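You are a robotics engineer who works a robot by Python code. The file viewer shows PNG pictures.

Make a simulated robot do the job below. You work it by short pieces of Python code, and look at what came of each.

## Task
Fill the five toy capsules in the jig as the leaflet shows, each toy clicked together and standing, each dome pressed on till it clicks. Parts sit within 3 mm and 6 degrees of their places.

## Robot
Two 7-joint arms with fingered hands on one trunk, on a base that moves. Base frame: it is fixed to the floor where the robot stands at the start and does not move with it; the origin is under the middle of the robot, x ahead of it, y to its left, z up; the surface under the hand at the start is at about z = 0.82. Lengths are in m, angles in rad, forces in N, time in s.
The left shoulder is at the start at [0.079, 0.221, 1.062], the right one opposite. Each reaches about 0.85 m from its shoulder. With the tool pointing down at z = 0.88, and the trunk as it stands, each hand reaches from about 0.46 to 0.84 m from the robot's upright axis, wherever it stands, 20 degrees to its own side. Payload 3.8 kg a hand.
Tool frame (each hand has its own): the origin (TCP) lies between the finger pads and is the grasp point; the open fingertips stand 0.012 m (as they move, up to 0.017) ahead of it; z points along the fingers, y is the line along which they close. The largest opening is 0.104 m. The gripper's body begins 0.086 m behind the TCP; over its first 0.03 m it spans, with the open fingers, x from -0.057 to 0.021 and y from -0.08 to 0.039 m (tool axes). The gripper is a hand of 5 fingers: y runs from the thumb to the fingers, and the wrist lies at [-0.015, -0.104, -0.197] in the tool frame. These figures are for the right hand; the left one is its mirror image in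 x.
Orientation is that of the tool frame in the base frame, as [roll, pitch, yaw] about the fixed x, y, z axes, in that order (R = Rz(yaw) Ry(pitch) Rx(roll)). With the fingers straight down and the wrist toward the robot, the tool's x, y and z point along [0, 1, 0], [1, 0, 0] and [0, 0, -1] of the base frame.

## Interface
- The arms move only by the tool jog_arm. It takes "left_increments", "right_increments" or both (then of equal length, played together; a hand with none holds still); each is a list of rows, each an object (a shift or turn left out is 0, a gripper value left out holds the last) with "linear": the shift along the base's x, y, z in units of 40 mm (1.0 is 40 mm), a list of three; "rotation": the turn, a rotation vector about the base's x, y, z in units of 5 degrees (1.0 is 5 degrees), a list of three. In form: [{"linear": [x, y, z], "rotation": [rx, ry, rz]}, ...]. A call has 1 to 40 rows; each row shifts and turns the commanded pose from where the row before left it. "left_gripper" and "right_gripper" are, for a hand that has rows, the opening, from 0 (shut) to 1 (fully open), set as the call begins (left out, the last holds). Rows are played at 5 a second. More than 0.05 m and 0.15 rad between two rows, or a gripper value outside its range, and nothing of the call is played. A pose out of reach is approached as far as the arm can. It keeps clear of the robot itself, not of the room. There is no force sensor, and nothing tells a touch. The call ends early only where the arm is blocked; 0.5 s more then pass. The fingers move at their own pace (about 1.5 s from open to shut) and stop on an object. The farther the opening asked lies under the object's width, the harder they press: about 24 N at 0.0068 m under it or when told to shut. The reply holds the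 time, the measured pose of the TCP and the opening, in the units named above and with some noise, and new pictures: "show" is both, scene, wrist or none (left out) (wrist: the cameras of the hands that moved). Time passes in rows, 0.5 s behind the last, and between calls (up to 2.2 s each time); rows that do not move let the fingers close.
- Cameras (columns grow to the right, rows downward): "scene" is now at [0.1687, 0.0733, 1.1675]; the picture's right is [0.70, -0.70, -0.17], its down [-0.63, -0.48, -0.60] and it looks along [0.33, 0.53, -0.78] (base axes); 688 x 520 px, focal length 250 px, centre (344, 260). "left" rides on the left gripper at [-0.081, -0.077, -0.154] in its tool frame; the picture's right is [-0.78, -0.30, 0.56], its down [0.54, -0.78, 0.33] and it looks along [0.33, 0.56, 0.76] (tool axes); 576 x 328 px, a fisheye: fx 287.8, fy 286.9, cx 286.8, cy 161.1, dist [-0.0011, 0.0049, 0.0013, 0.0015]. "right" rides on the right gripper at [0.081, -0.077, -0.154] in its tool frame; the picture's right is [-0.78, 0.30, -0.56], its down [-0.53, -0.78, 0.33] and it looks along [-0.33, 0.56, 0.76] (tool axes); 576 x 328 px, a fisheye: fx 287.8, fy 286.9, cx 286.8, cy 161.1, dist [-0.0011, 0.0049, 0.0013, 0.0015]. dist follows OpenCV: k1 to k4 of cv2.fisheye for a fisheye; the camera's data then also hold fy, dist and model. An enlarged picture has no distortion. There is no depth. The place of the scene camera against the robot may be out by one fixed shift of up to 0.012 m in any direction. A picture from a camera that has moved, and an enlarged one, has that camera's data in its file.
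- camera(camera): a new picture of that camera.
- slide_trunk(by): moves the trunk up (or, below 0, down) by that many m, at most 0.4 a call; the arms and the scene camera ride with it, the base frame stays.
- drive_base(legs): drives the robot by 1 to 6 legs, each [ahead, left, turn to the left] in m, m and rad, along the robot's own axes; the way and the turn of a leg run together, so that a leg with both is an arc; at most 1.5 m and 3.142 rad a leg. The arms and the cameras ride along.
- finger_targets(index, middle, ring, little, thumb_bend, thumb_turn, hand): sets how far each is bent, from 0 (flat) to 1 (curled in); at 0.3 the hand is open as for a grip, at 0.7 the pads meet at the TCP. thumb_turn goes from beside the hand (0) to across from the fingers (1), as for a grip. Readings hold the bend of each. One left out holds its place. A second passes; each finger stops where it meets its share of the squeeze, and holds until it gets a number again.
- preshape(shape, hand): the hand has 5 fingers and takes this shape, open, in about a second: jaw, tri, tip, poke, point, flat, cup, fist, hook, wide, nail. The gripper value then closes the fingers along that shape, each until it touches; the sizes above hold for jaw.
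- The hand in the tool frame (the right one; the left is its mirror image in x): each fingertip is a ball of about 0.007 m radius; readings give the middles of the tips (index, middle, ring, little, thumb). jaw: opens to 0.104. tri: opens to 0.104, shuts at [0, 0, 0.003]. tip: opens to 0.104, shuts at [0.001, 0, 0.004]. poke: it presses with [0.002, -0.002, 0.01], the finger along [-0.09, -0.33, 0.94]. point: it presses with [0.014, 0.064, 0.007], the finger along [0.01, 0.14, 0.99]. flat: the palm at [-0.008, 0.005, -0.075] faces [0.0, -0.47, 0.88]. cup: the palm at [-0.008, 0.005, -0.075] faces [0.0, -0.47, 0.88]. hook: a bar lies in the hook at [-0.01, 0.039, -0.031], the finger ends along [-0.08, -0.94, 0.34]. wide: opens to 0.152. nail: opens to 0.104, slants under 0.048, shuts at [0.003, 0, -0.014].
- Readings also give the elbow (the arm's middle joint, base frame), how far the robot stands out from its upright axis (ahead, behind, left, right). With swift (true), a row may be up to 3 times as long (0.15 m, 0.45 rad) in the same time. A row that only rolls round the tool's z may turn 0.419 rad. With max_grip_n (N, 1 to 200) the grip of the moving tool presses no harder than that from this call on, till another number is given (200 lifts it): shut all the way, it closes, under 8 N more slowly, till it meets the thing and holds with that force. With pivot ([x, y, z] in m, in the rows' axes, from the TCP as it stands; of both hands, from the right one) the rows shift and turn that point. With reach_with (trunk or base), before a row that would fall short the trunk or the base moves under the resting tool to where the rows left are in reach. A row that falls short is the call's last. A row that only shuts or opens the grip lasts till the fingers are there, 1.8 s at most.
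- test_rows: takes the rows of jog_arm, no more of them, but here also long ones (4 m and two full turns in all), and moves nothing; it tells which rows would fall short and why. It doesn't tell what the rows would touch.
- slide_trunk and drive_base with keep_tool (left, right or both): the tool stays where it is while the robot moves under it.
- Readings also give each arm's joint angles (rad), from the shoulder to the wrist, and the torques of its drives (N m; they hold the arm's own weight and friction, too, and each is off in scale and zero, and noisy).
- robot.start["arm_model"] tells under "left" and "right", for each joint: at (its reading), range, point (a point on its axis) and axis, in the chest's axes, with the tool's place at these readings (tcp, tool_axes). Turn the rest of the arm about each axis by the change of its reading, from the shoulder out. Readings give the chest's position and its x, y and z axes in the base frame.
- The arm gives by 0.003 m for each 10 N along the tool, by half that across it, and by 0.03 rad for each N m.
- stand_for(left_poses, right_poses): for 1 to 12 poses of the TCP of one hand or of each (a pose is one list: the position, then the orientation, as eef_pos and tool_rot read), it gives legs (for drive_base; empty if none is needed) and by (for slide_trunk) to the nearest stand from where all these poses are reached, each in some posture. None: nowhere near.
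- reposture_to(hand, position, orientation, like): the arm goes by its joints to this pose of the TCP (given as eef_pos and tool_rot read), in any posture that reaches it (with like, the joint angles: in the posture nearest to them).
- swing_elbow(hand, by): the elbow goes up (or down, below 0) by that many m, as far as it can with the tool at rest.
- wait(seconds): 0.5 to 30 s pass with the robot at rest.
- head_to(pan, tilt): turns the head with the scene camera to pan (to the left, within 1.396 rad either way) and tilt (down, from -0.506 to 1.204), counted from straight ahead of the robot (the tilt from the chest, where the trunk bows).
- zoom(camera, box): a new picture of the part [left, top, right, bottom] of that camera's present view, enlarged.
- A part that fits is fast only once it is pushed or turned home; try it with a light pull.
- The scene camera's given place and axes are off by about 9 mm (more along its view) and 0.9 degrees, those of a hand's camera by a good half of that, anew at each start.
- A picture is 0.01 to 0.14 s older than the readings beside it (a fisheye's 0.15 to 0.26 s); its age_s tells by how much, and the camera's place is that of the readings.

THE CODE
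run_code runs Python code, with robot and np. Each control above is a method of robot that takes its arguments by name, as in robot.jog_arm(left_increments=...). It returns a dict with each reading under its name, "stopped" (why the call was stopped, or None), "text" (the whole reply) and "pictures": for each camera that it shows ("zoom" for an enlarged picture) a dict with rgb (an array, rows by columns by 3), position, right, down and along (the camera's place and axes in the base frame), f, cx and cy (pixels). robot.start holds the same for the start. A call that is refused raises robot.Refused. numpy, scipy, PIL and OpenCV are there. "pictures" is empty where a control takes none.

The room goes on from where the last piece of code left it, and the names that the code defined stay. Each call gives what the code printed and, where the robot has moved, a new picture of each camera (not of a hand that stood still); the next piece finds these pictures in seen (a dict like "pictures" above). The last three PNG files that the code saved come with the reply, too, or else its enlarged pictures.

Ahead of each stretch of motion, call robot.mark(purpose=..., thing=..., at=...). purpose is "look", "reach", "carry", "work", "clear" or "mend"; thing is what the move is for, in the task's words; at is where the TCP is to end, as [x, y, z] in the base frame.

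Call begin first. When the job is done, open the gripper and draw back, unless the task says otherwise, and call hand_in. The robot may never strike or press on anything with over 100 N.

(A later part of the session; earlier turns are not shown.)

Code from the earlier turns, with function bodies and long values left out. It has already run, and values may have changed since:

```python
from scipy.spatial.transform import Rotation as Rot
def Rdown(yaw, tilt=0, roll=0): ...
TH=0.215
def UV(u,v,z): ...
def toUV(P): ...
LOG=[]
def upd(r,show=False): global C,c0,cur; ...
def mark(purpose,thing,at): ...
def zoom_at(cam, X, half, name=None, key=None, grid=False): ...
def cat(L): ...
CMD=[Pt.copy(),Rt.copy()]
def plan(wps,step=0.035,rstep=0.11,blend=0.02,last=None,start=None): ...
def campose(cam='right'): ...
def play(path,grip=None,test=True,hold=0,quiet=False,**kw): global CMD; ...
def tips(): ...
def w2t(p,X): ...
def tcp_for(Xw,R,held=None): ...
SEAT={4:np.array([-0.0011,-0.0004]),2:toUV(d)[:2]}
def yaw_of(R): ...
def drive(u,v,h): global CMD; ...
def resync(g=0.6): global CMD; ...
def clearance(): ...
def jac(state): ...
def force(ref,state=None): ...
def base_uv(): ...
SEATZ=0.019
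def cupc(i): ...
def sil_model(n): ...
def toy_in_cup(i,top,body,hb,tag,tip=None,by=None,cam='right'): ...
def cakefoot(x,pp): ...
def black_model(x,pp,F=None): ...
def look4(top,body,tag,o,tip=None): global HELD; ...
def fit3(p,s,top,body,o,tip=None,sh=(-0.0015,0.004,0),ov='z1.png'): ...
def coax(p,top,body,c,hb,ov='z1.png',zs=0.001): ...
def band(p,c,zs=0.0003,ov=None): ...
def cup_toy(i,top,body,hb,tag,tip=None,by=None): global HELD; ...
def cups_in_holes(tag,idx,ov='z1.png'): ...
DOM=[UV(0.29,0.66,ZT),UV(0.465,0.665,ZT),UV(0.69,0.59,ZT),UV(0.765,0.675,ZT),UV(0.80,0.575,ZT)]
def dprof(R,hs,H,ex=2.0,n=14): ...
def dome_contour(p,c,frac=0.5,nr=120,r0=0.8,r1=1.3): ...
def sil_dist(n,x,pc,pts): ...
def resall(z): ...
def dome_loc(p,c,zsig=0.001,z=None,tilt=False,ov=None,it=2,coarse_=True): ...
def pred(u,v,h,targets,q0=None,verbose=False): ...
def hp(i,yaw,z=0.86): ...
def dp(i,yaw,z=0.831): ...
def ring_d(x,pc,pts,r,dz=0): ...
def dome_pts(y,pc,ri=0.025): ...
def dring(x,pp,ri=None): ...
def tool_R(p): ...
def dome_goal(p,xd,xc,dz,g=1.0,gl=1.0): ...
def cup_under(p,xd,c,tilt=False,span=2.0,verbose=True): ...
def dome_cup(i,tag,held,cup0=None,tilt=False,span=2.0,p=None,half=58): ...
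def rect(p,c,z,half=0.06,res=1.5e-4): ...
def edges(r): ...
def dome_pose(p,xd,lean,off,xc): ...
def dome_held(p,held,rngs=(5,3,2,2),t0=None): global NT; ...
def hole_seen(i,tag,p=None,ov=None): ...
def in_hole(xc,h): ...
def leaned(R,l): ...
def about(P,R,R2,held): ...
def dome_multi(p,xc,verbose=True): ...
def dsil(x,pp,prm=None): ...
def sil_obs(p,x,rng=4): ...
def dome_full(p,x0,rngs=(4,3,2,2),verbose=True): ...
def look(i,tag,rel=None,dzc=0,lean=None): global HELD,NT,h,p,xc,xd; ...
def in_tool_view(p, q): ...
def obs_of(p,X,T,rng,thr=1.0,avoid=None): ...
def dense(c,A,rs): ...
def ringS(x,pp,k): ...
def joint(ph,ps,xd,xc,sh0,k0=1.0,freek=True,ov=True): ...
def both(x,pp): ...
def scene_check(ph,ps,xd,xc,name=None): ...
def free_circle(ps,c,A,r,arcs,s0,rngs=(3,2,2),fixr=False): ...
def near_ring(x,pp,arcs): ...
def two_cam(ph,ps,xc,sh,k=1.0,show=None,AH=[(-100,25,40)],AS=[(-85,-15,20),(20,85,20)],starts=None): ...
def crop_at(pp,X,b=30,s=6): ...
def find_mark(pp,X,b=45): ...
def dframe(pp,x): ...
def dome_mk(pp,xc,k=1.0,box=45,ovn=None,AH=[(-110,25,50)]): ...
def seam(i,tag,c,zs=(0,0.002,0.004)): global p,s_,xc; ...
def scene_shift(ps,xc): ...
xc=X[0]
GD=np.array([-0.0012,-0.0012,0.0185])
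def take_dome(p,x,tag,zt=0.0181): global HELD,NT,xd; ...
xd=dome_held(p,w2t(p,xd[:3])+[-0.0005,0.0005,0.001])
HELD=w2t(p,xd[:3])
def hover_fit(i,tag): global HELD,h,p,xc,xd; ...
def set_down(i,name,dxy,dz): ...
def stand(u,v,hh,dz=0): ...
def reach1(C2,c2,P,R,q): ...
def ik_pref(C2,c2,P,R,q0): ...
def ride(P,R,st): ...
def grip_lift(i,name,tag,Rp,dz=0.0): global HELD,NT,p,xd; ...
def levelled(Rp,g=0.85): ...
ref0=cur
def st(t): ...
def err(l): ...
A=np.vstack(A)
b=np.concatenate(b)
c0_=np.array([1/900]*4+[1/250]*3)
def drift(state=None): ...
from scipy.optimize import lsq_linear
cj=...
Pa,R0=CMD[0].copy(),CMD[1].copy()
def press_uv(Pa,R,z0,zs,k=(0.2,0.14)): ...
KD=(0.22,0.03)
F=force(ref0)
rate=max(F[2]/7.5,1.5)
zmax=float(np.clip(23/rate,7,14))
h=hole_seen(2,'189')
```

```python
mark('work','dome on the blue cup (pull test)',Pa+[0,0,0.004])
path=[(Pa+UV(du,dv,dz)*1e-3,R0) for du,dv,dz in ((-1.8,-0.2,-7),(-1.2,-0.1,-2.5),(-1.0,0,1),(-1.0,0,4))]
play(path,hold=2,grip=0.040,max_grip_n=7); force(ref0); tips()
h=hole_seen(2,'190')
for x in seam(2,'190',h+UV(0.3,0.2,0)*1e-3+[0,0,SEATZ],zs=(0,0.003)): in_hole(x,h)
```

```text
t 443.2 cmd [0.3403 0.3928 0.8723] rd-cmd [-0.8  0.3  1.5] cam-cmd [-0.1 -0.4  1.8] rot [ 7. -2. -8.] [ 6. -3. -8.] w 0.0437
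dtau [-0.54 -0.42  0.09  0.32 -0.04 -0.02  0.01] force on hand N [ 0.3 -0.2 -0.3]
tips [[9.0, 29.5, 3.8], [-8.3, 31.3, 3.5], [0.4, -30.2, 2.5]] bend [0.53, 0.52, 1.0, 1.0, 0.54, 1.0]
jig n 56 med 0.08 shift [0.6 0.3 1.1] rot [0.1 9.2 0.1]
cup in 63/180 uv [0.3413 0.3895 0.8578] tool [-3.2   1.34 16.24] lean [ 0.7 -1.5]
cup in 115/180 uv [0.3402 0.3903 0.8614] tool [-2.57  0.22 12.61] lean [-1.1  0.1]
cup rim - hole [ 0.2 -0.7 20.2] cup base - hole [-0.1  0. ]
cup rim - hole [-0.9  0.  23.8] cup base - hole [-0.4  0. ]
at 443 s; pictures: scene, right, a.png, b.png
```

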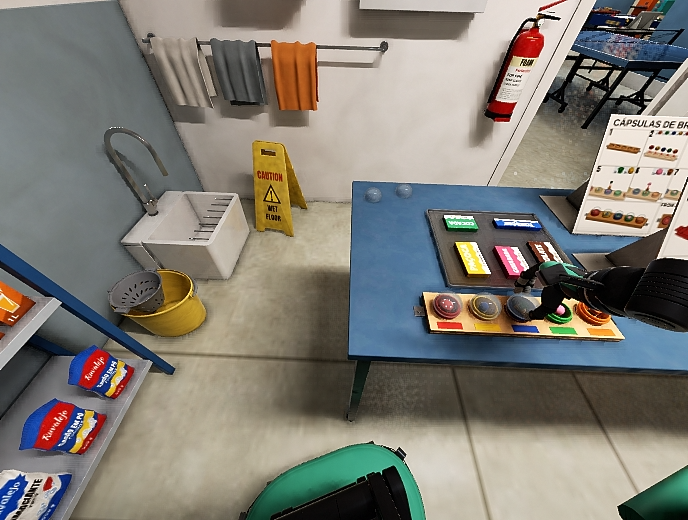

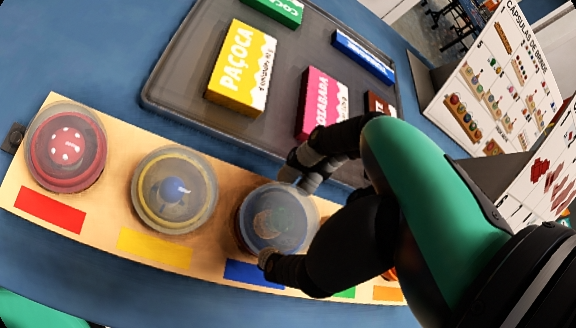

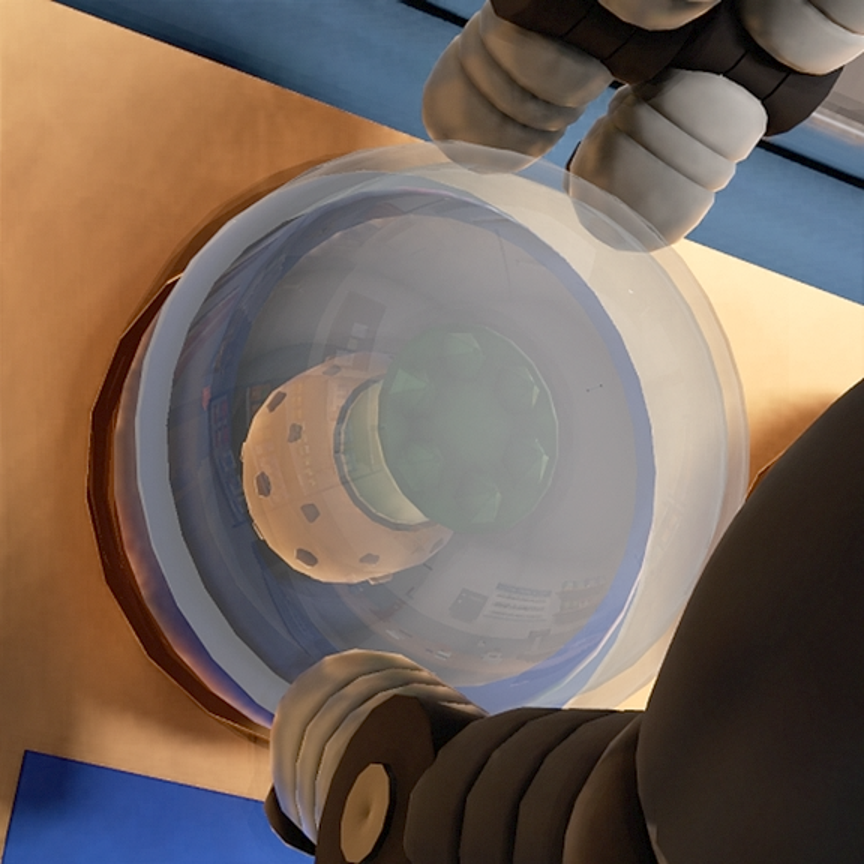

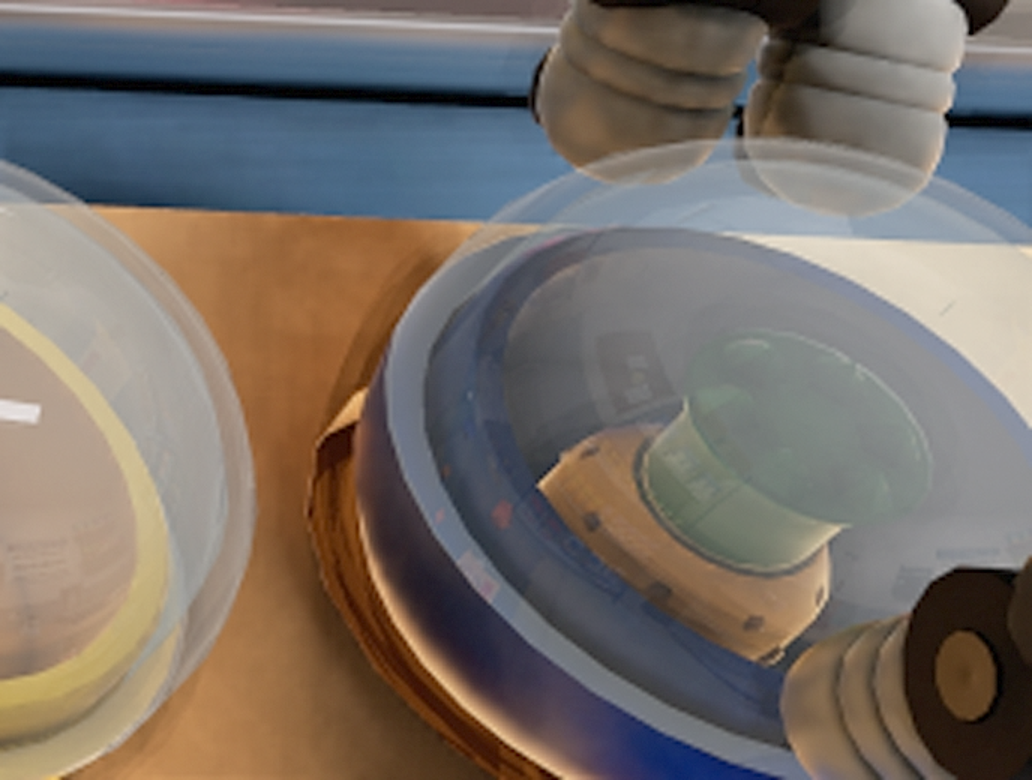

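```python
set_down(2,'blue',(0.3,0.0),5.6)
h=hole_seen(2,'191')
for x in seam(2,'191',h+UV(0,0,0)*1e-3+[0,0,SEATZ],zs=(0,)): in_hole(x,h)
```

```text
t 444.4 cmd [0.3406 0.3928 0.8667] rd-cmd [ 0.2 -0.4  2.2] cam-cmd [ 1.6 -2.   1.6] rot [ 7. -2. -8.] [ 5. -3. -7.] w 0.0437
dtau [-0.37 -0.02 -0.24 -0.03  0.17 -0.09 -0.01] force on hand N [ 0.5 -0.   0.8]
jig n 51 med 0.15 shift [ 1.6 -1.  -0.1] rot [0.  0.8 0.1]
cup in 110/180 uv [0.3424 0.3886 0.8556] tool [-2.58  0.38 12.57] lean [-1. -0.]
cup rim - hole [ 0.4 -0.3 19.2] cup base - hole [ 0.8 -0.3]
at 444 s; pictures: scene, right, a.png, b.png
```

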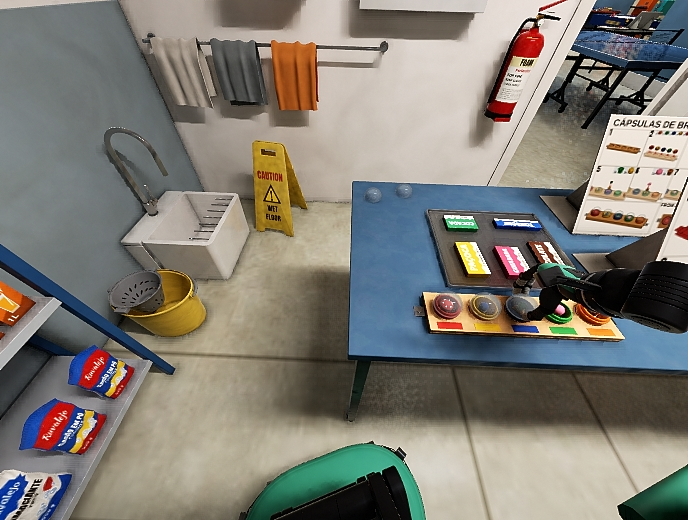

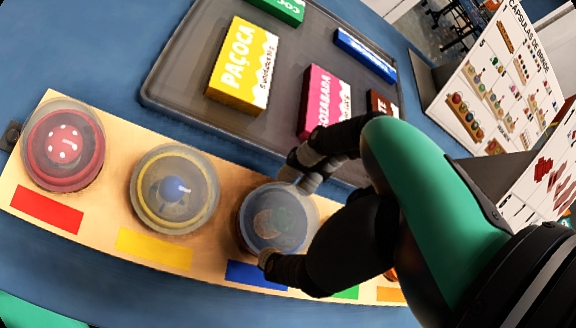

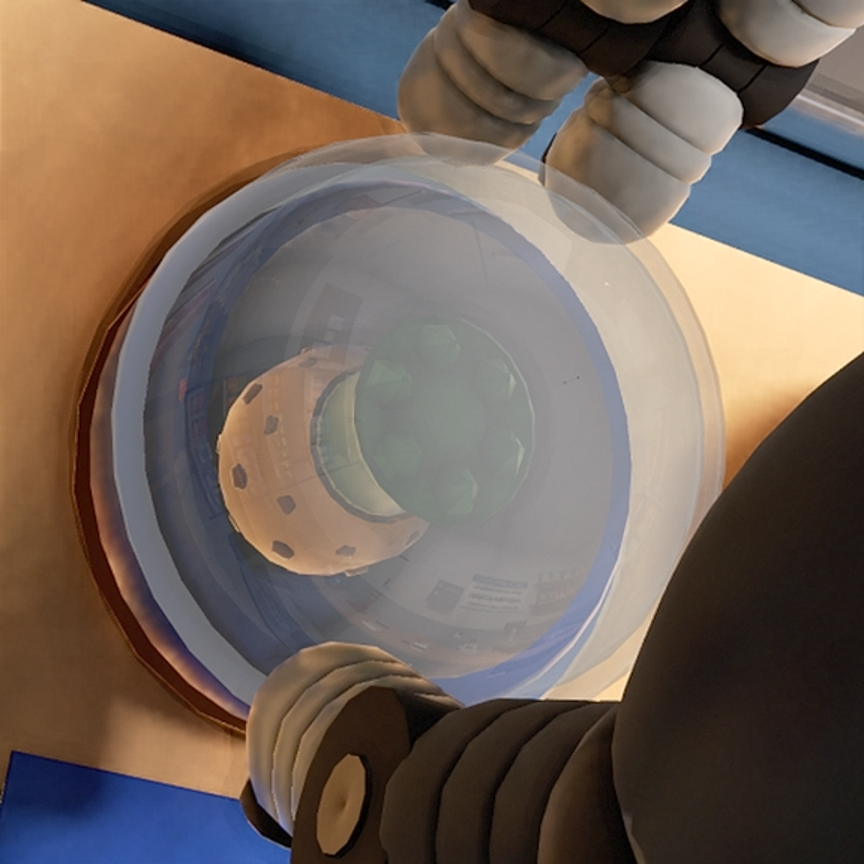

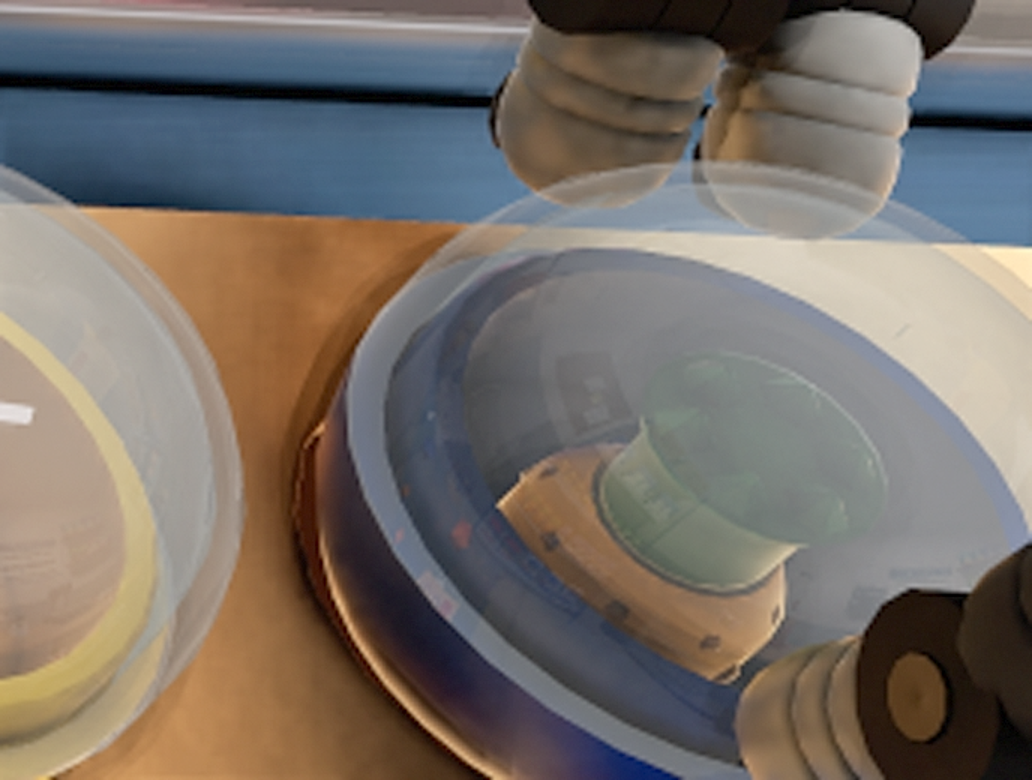

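```python
SEAT[2]=np.array([0.0008,-0.0003])
def let_go(name,up=0.055,fw=0.025):
    P0,R0=CMD[0].copy(),CMD[1].copy()
    mark('clear',name+' capsule',P0+UV(fw,0,up))
    play([(P0+[0,0,-0.0003],R0)],grip=0.070,hold=1,max_grip_n=200,quiet=True)
    play(plan([(P0+[0,0,0.03],R0),(P0+UV(fw,0,up),Rdown(yaw_of(R0)))],step=0.025))
print(yaw_of(CMD[1])-TH)
let_go('blue')
Rg=Rdown(TH+0.2); Ph=DOM[4]-Rg@GD+UV(-0.001,-0.001,0); Ph[2]=0.873
mark('reach','dome for the green cup',np.r_[Ph[:2],0.839])
drive(-0.025,0.57,0.66); resync(1.0); clearance()
```

```text
-0.20028451097012157
t 448.2 cmd [0.3656 0.3928 0.9217] rd-cmd [-1.2 -0.3  2.7] cam-cmd [-0.4 -1.3  1.6] rot [ 5. -4. -7.] [ 3. -3. -8.] w 0.0725
base uv [-0.028   0.5734] head 0.652 tcp [0.5175 0.3885 0.9221]
t 450.3 z 0.9221 chest [-0.1451, 0.5497, 1.1943] elbow [0.2025 0.1332 1.2218]
elbow [0.2015 0.1312 1.2238] wrist [0.4146 0.3591 1.1184] axis-to-leaflet [np.float64(0.204), np.float64(0.4)]
at 450 s; pictures: scene, right, left
```

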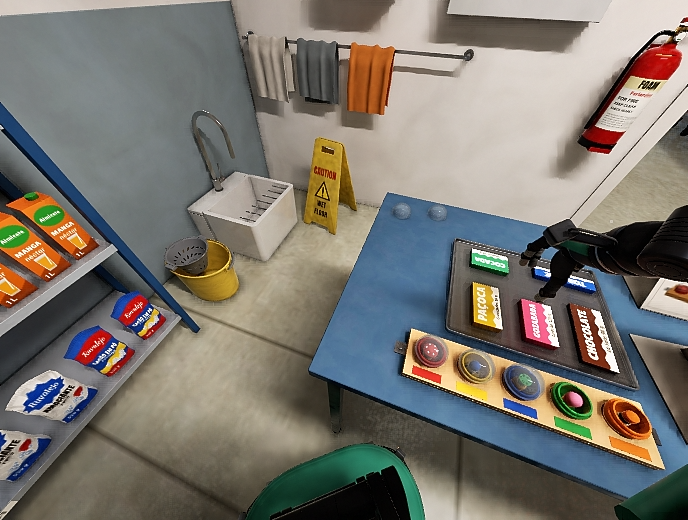

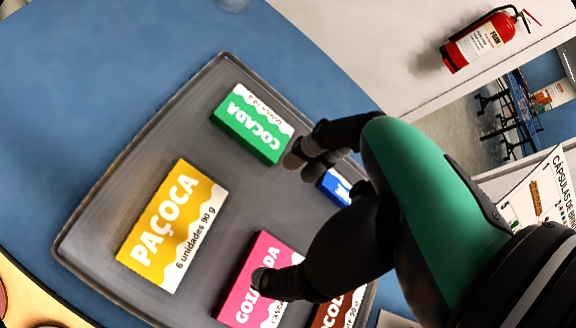

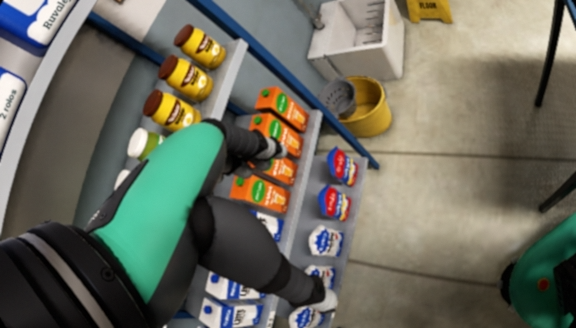

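```python
play(plan([(Ph+UV(-0.05,-0.03,0.025),Rg),(Ph,Rg)],step=0.035),hold=2)
p=zoom_at('right',DOM[4]+[0,0,0.01],75,None,'r192'); x=dome_loc(p,DOM[4],0.002,ov='z1.png'); print(cur['right_joint angles'])
```

```text
t 453.7 cmd [0.7931 0.5705 0.873 ] rd-cmd [-3.3  1.5  0.7] cam-cmd [-1.6  1.   0.6] rot [ 11.  -0. -12.] [ 11.  -2. -11.] w 0.0725
dome uv [0.7938 0.5699 0.8207] n 90 in1 89 tool [-2.6  1.6 52.9]
[1.403, 0.955, -1.517, 0.981, 1.133, -0.799, 0.693]
at 454 s; pictures: scene, right, z1.png
```

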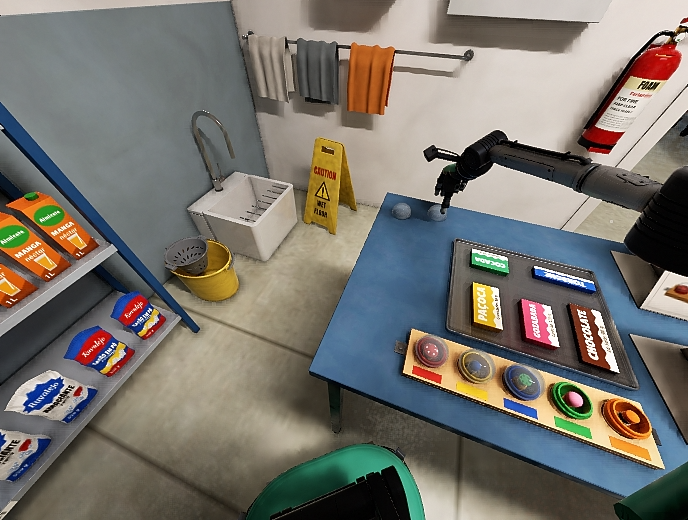

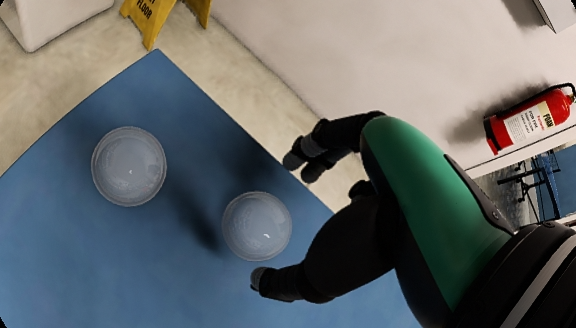

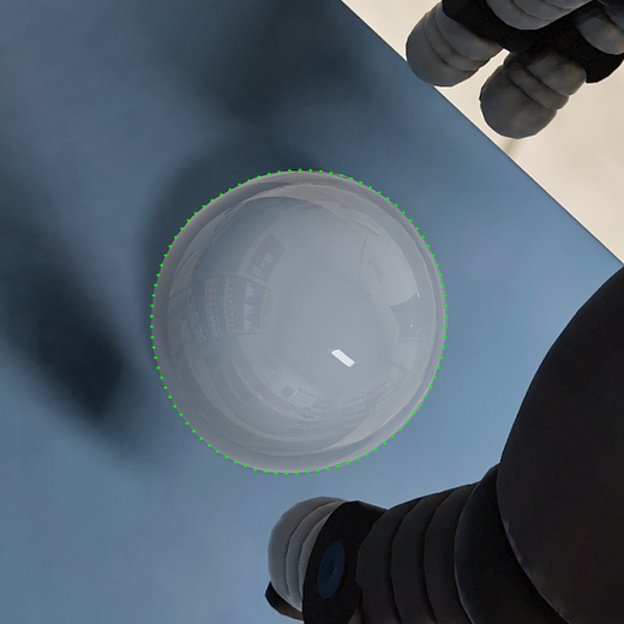

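```python
p,x=take_dome(p,x,'193')
```

```text
t 455.2 cmd [0.7953 0.5698 0.8382] rd-cmd [0.1 0.4 0.8] cam-cmd [-0.8  1.4  2.2] rot [ 11.  -0. -12.] [10. -2. -9.] w 0.0654
dome uv [0.7926 0.5702 0.8218] n 90 in1 77 tool [-0.7 -2.2 18.6]
at 455 s; pictures: scene, right, 2005_zoom.png
```

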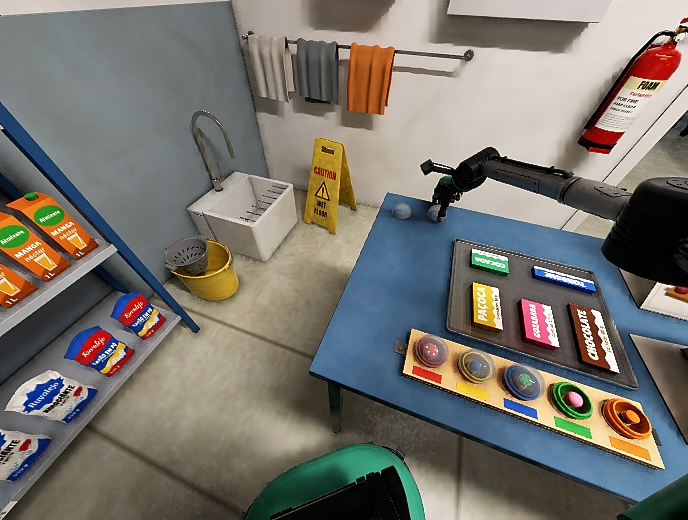

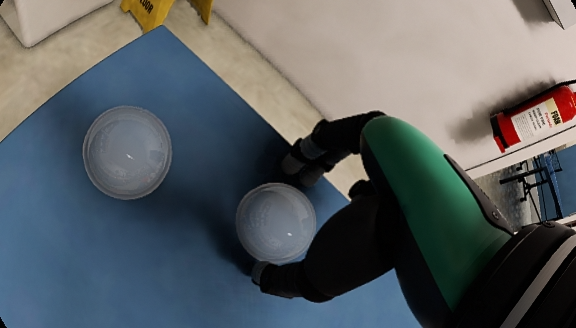

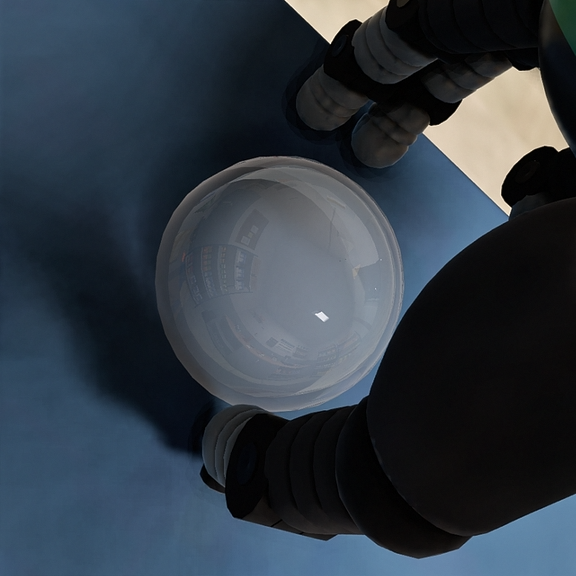

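```python
Rp=Rdown(TH+0.0)
grip_lift(3,'green','194',Rp,dz=0.0006)
```

```text
t 456.9 cmd [0.7953 0.5698 0.8376] rd-cmd [-1.1  1.9  2.3] cam-cmd [-0.3  0.7  0.4] rot [ 11.  -0. -12.] [ 9. -2. -9.] w 0.0452
tips [[8.9, 29.4, 3.9], [-8.0, 30.4, 4.3], [-0.3, -31.8, 3.3]] bend [0.53, 0.53, 1.0, 1.0, 0.52, 1.0]
t 457.8 cmd [0.7953 0.5698 0.8496] rd-cmd [-0.7  3.   1.8] cam-cmd [-0.5  1.   2. ] rot [ 11.  -0. -12.] [  9.  -1. -11.] w 0.0451
tips [[9.7, 27.5, 4.5], [-8.0, 30.4, 4.3], [-0.3, -31.8, 3.3]] bend [0.53, 0.53, 1.0, 1.0, 0.52, 1.0]
dome in 215/240 uv [0.7937 0.5705 0.8324] tool [-0.3  -1.22 19.25] lean uv deg [0.9 0.9]
at 458 s; pictures: scene, right, z1.png
```

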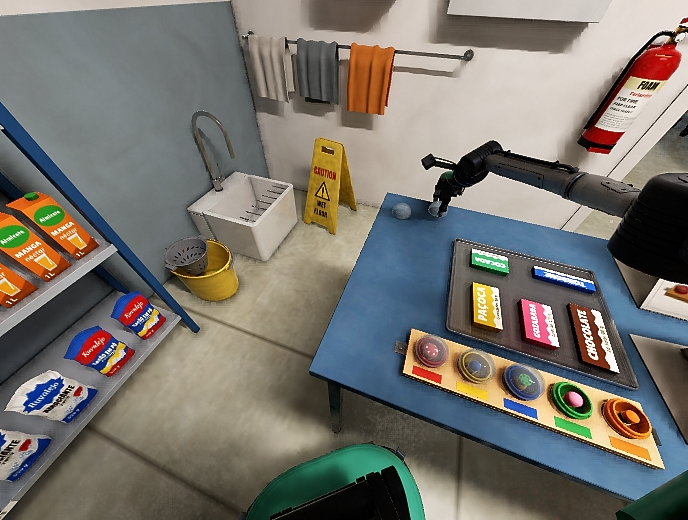

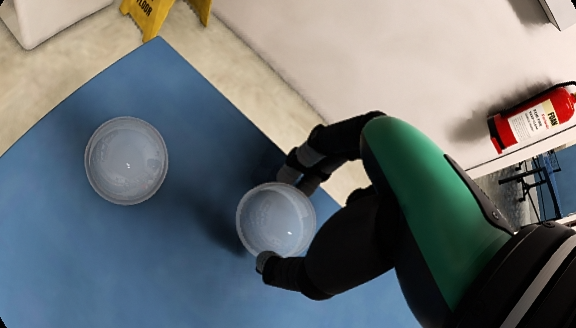

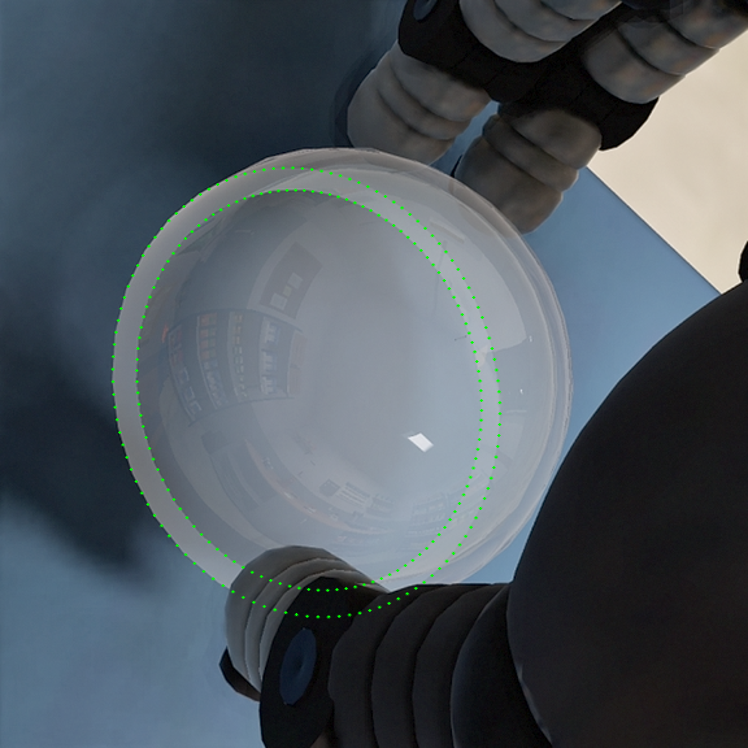

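```python
Rp=levelled(Rdown(TH+0.0)); P0=CMD[0].copy(); Pm=UV(0.60,0.37,0.908)
pred(*base_uv(),0.652,[(Pm,Rp)],verbose=True)
play(plan([(P0+UV(-0.015,-0.008,0.04),CMD[1]),(Pm,Rp)],step=0.032),hold=1); tips()
P,R=campose(); q=zoom_at('right',P+R@HELD+[0,0,0.01],62,None,'r195'); a=dome_held(q,HELD)
assert abs(w2t(q,a[:3])[2]-HELD[2])<0.001
drive(-0.19,0.57,0.655); resync(1.0); tips()
```

```text
[0.6   0.37  0.908] q [ 1.31  1.94 -1.57  2.07  0.88 -0.82  1.16] e 0.0001 elbow [0.257 0.151 1.218] leaf 0.156
t 460.5 cmd [0.6   0.37  0.908] rd-cmd [-1.3 -1.   2.3] cam-cmd [-0.4 -2.3 -0. ] rot [ 4. -5. -6.] [ 3. -5. -7.] w 0.0454
tips [[9.7, 27.5, 4.5], [-8.0, 30.4, 4.3], [-0.3, -31.8, 3.3]] bend [0.54, 0.53, 1.0, 1.0, 0.52, 1.0]
dome in 218/240 uv [0.5988 0.3678 0.8889] tool [-0.34 -1.31 19.09] lean uv deg [ 0.  -0.1]
base uv [-0.1854  0.5615] head 0.65 tcp [0.4345 0.3618 0.9098]
t 462.5 z 0.9098 chest [-0.3052, 0.5084, 1.1938] elbow [0.0922 0.1393 1.2141]
tips [[9.7, 27.5, 4.5], [-8.0, 30.4, 4.3], [-0.3, -31.8, 3.3]] bend [0.54, 0.53, 1.0, 1.0, 0.52, 1.0]
at 462 s; pictures: scene, right, left, 2022_zoom.png
```

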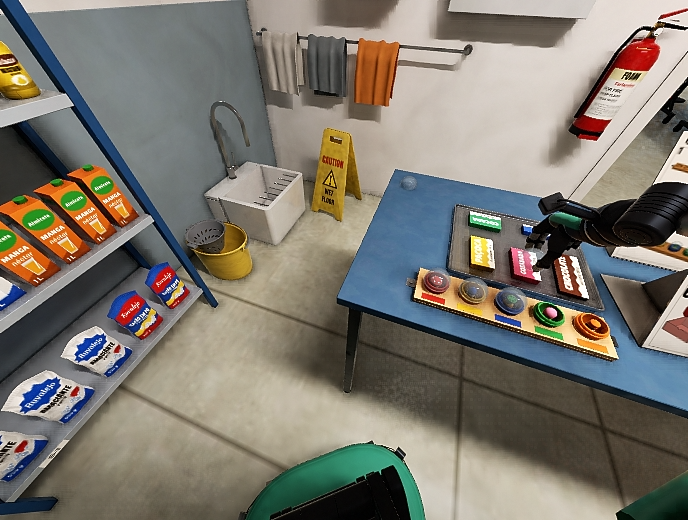

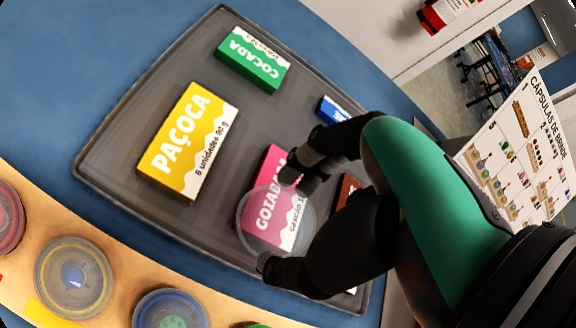

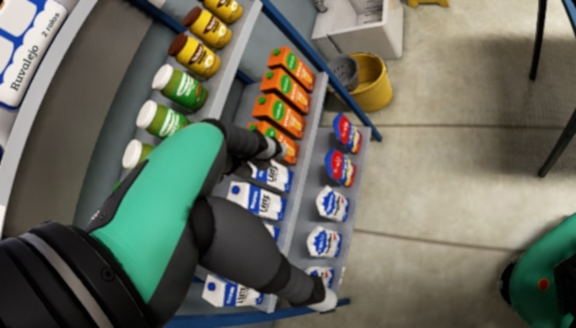

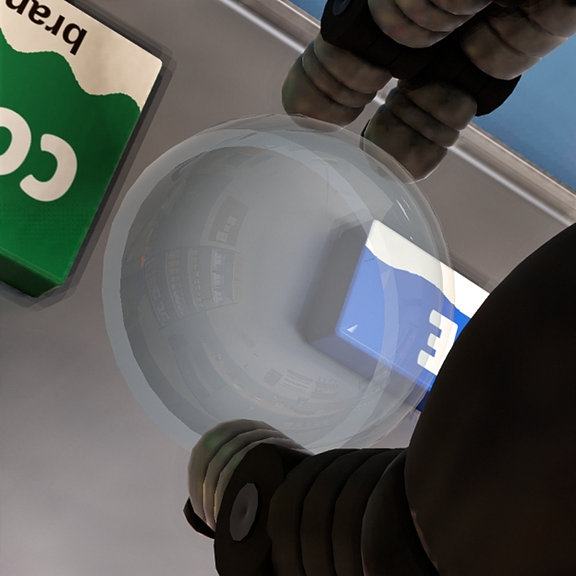

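```python
Rp=CMD[1].copy(); Pt=tcp_for(cupc(3)+UV(0,0,0.021),Rp)
play(plan([(Pt+UV(0.04,0.008,0.005),Rp),(Pt,Rp)],step=0.025),hold=2); print(cur['right_joint angles'])
hover_fit(3,'196')
```

```text
t 464.4 cmd [0.341  0.3151 0.8958] rd-cmd [2.2 1.5 1.2] cam-cmd [3.2 0.5 0.7] rot [ 5. -3. -6.] [ 5. -5. -6.] w 0.0454
[1.326, 2.272, -1.744, 2.342, 0.73, -0.695, 1.203]
dome in 220/240 uv [0.3434 0.3156 0.8773] tool [-0.42 -1.33 19.15] lean uv deg [-0.1 -0.2]
score 0.87 in 155/180 uv [0.3415 0.3149 0.8553] tool [-1.6 -3.7 41. ] tilt deg [ 0.3 -0.2]
cup in 118/180 uv [0.3415 0.3149 0.8554] tool [-1.57 -3.76 40.97] lean [-0.2 -0.3]
dome - cup uv mm [ 1.9   0.66 21.9 ]
jig n 91 med 0.13 shift [ 1.3 -0.   0.2] rot [0.7 5.9 0.8]
cup rim - hole [-0.3 -0.  18.7] cup base - hole [-0.2  0.1]
at 464 s; pictures: scene, right, z1.png
```

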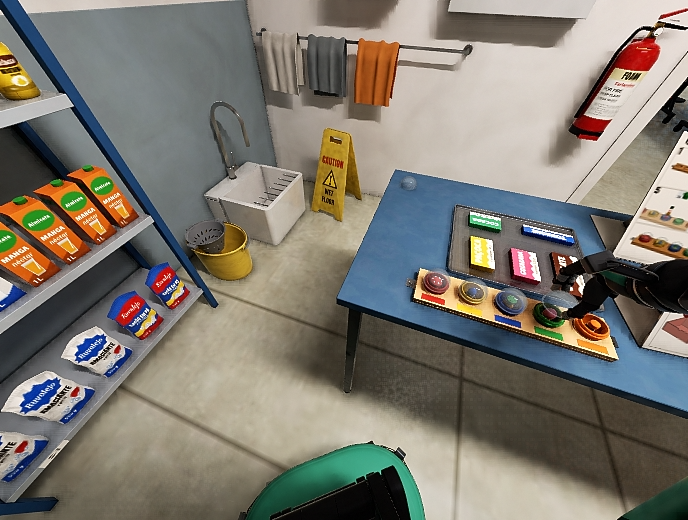

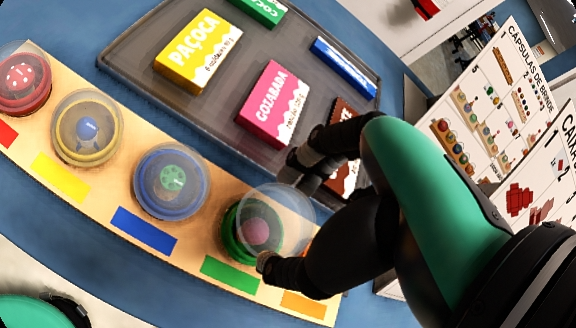

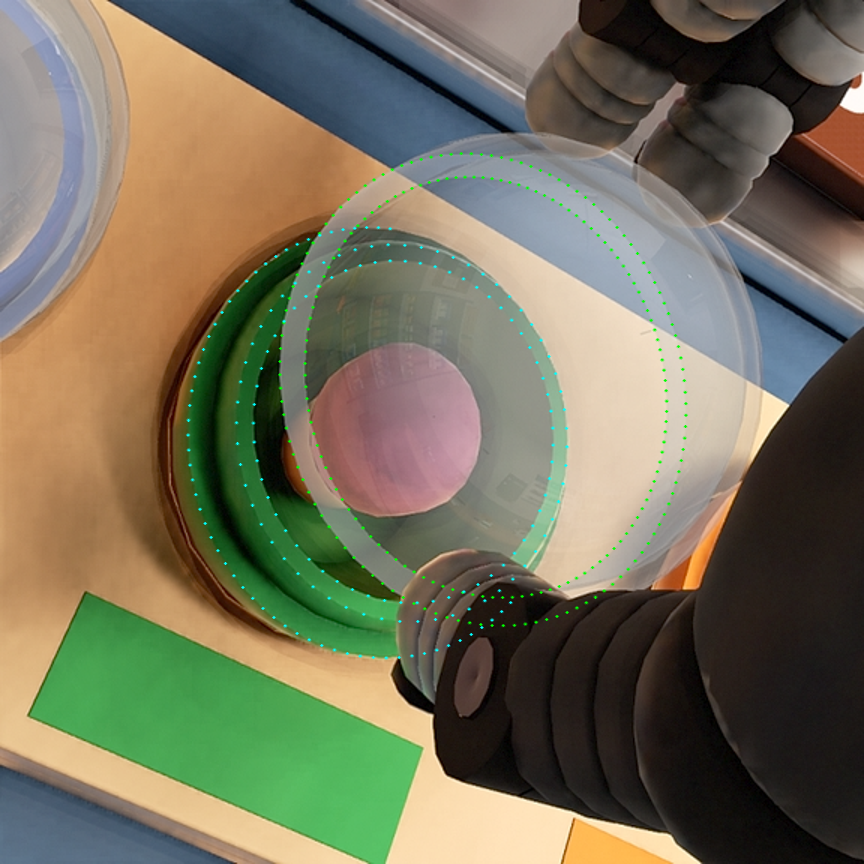

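```python
P1,R1=dome_goal(p,xd,xc,0.0022,g=1.0,gl=0); P1=P1+UV(0.0006,0.0009,0)
play(plan([(P1+[0,0,0.008],R1),(P1,R1)],step=0.008),hold=2)
REL=toUV(xc[:3]-h)[:2]*1e3
look(3,'197')
```

```text
t 466.4 cmd [0.3397 0.3153 0.8761] rd-cmd [ 1.4  0.1 -0.1] cam-cmd [ 2.4  0.3 -0.1] rot [ 5. -3. -6.] [ 5. -4. -5.] w 0.0454
jig n 68 med 0.14 shift [ 0.8 -0.3  0. ] rot [0.4 2.  1.6]
dome in 212/240 uv [0.3414 0.3156 0.8566] tool [-0.5  -1.19 19.4 ] lean uv deg [-0.1 -0.1]
cup in 109/180 uv [0.3411 0.3147 0.8552] tool [-1.4  -1.49 20.73] lean [-0.2 -0.1]
dome - cup uv mm [0.27 0.88 1.36]
cup rim - hole [-0.2  0.  18.7] cup base - hole [-0.1  0.1]
at 466 s; pictures: scene, right, z1.png
```

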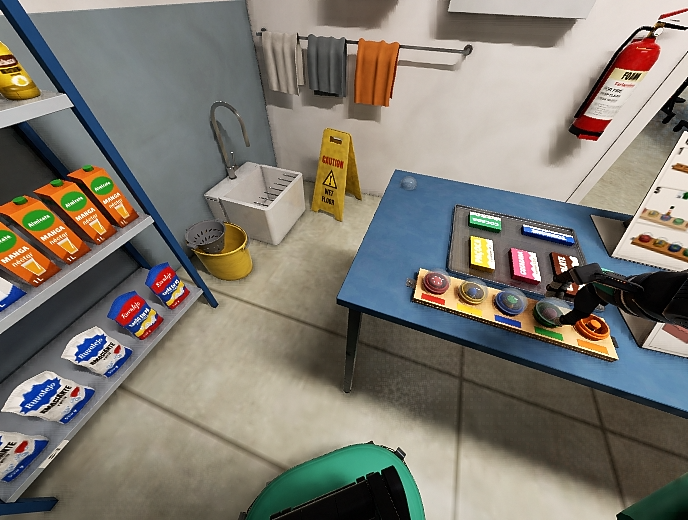

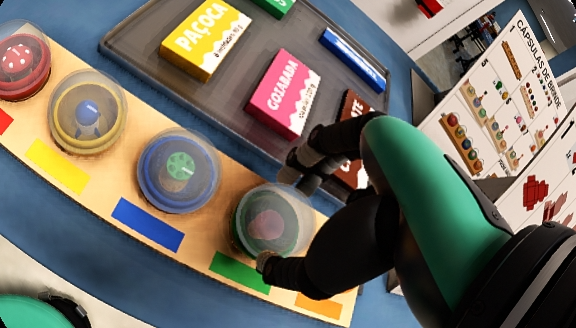

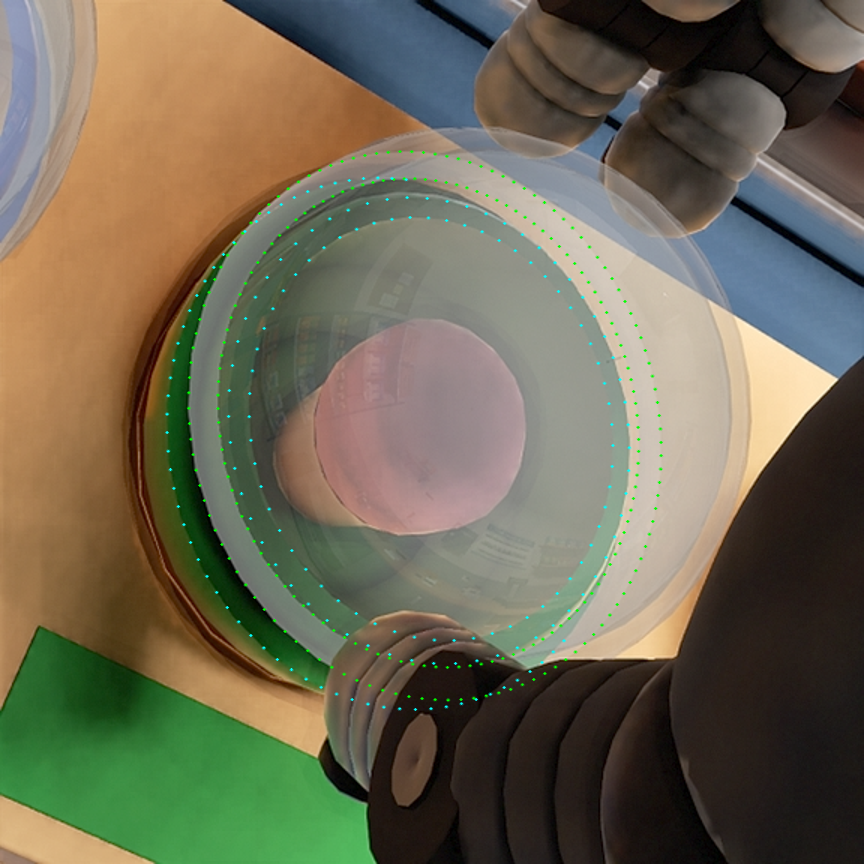

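```python
P0,R0=CMD[0].copy(),CMD[1].copy(); ref0=cur
play([(P0+UV(du,dv,-z)*1e-3,R0) for du,dv,z in ((-0.3,-0.8,0.5),(-0.3,-0.8,2.2),(-0.3,-0.8,4.2),(-0.3,-0.8,6.0))],hold=2); force(ref0)
h=hole_seen(3,'198')
for x in seam(3,'198',h+UV(*REL,0)*1e-3+[0,0,SEATZ],zs=(0,)): in_hole(x,h)
```

```text
t 467.7 cmd [0.3394 0.3145 0.8701] rd-cmd [0.1 0.2 1.2] cam-cmd [-0.1 -2.   0.1] rot [ 5. -3. -6.] [ 4. -3. -8.] w 0.0452
dtau [-0.64 -1.4  -0.26 -0.5   0.33 -0.16 -0.1 ] force on hand N [-0.6  0.1  4.1]
jig n 54 med 0.1 shift [ 0.1 -1.3  0.1] rot [ 0.2  5.5 -1.3]
cup in 109/180 uv [0.3387 0.3123 0.8555] tool [-0.55 -0.93 14.66] lean [-0.  -0.5]
cup rim - hole [-1.8 -1.3 18.8] cup base - hole [-1.8 -1.1]
at 468 s; pictures: scene, right, a.png, b.png
```

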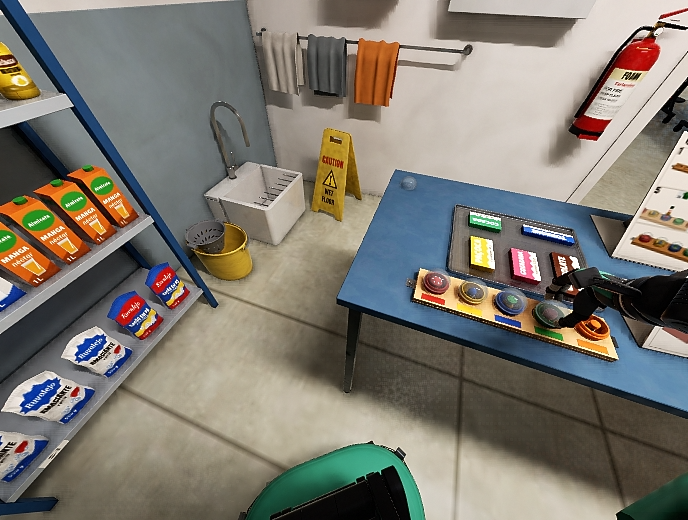

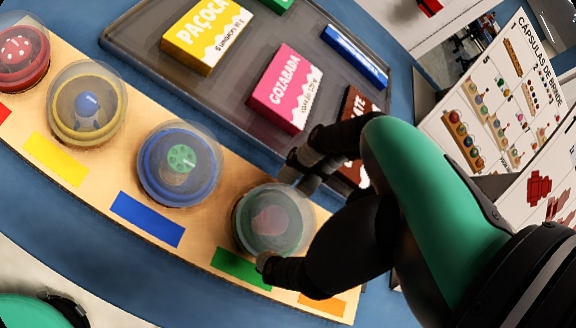

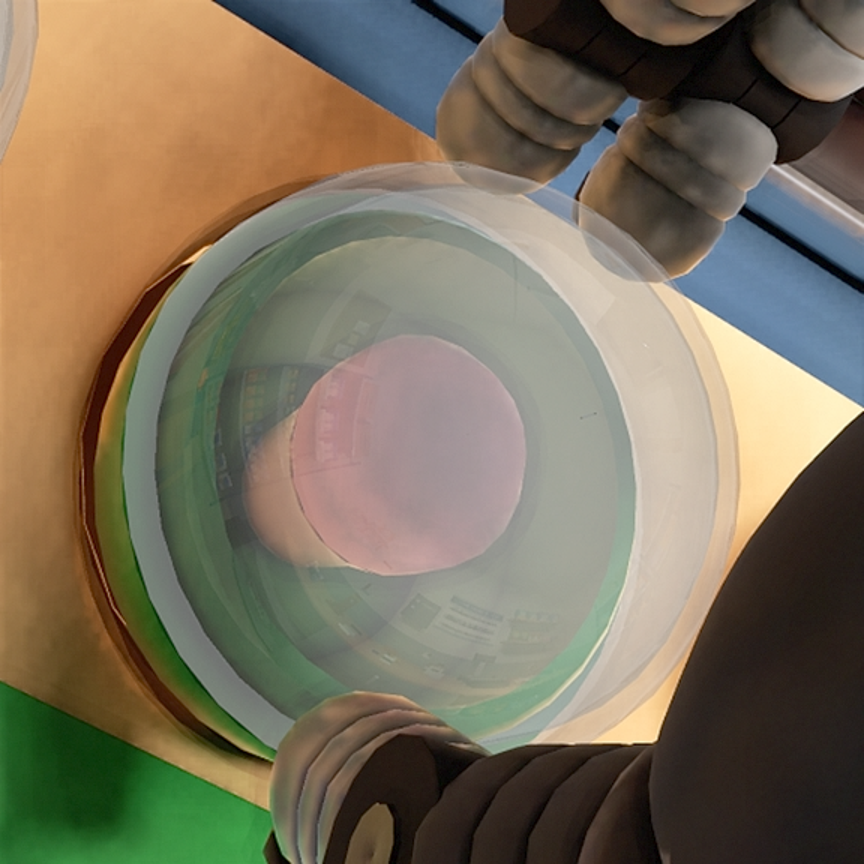

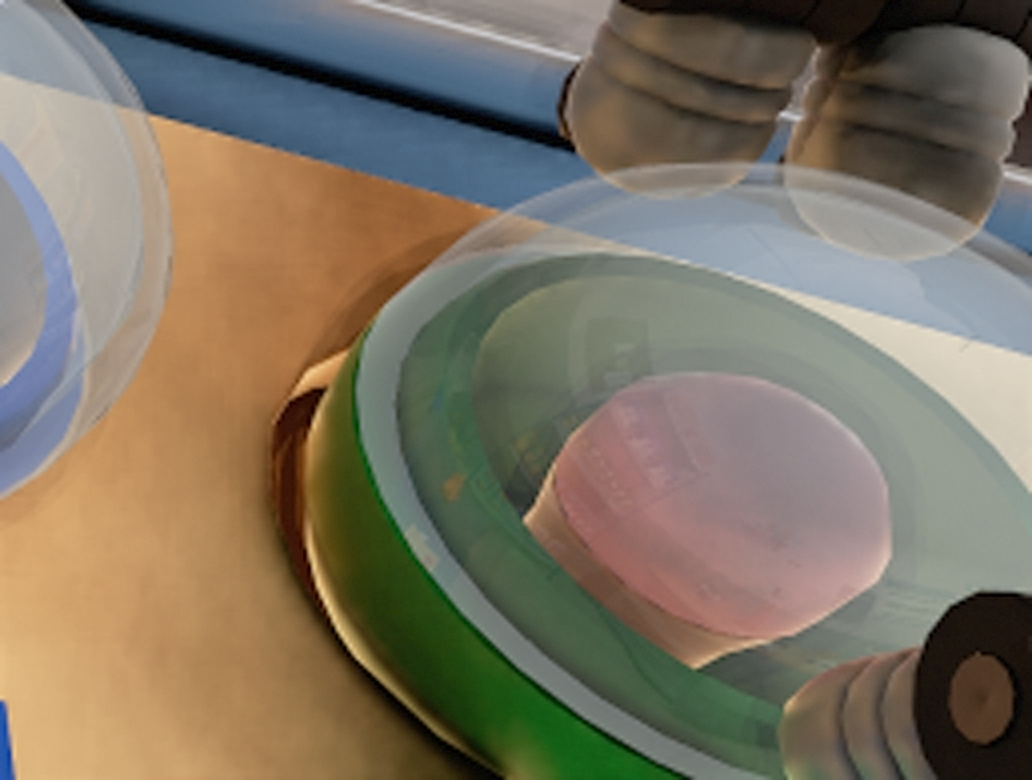

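```python
Pa,R0=CMD[0].copy()+UV(0.0006,0.0005,0),CMD[1].copy()
KD=(0.15,0.02)
mark('work','dome on the green cup',Pa-[0,0,0.002])
play(press_uv(Pa,R0,0,(0.3,2.5,5.5,8.5,11),KD),hold=2,grip=0.034,max_grip_n=15); F=force(ref0); tips()
h=hole_seen(3,'199')
for x in seam(3,'199',h+UV(-1.2,-0.6,0)*1e-3+[0,0,SEATZ],zs=(0,)): in_hole(x,h)
```

```text
t 469.3 cmd [0.3384 0.3148 0.8591] rd-cmd [2.7 2.2 7.4] cam-cmd [1.8 0.6 9.2] rot [ 4. -9. -7.] [  4. -10.  -4.] w 0.0428
dtau [-5.8  -2.91 -8.93 -0.11  2.07 -0.73 -0.23] force on hand N [ 1.8 -2.  25.6]
tips [[9.6, 27.1, 3.9], [-8.7, 28.0, 4.1], [-0.2, -30.0, 2.6]] bend [0.55, 0.54, 1.0, 1.0, 0.54, 1.0]
jig n 62 med 0.11 shift [ 0.7 -0.5  0.5] rot [-0.4  4.6  2.1]
cup in 118/180 uv [0.3394 0.3137 0.8559] tool [-1.94 -1.15 12.27] lean [-0.2 -0.2]
cup rim - hole [-1.8 -0.8 18.9] cup base - hole [-1.7 -0.7]
at 469 s; pictures: scene, a.png, b.png
```

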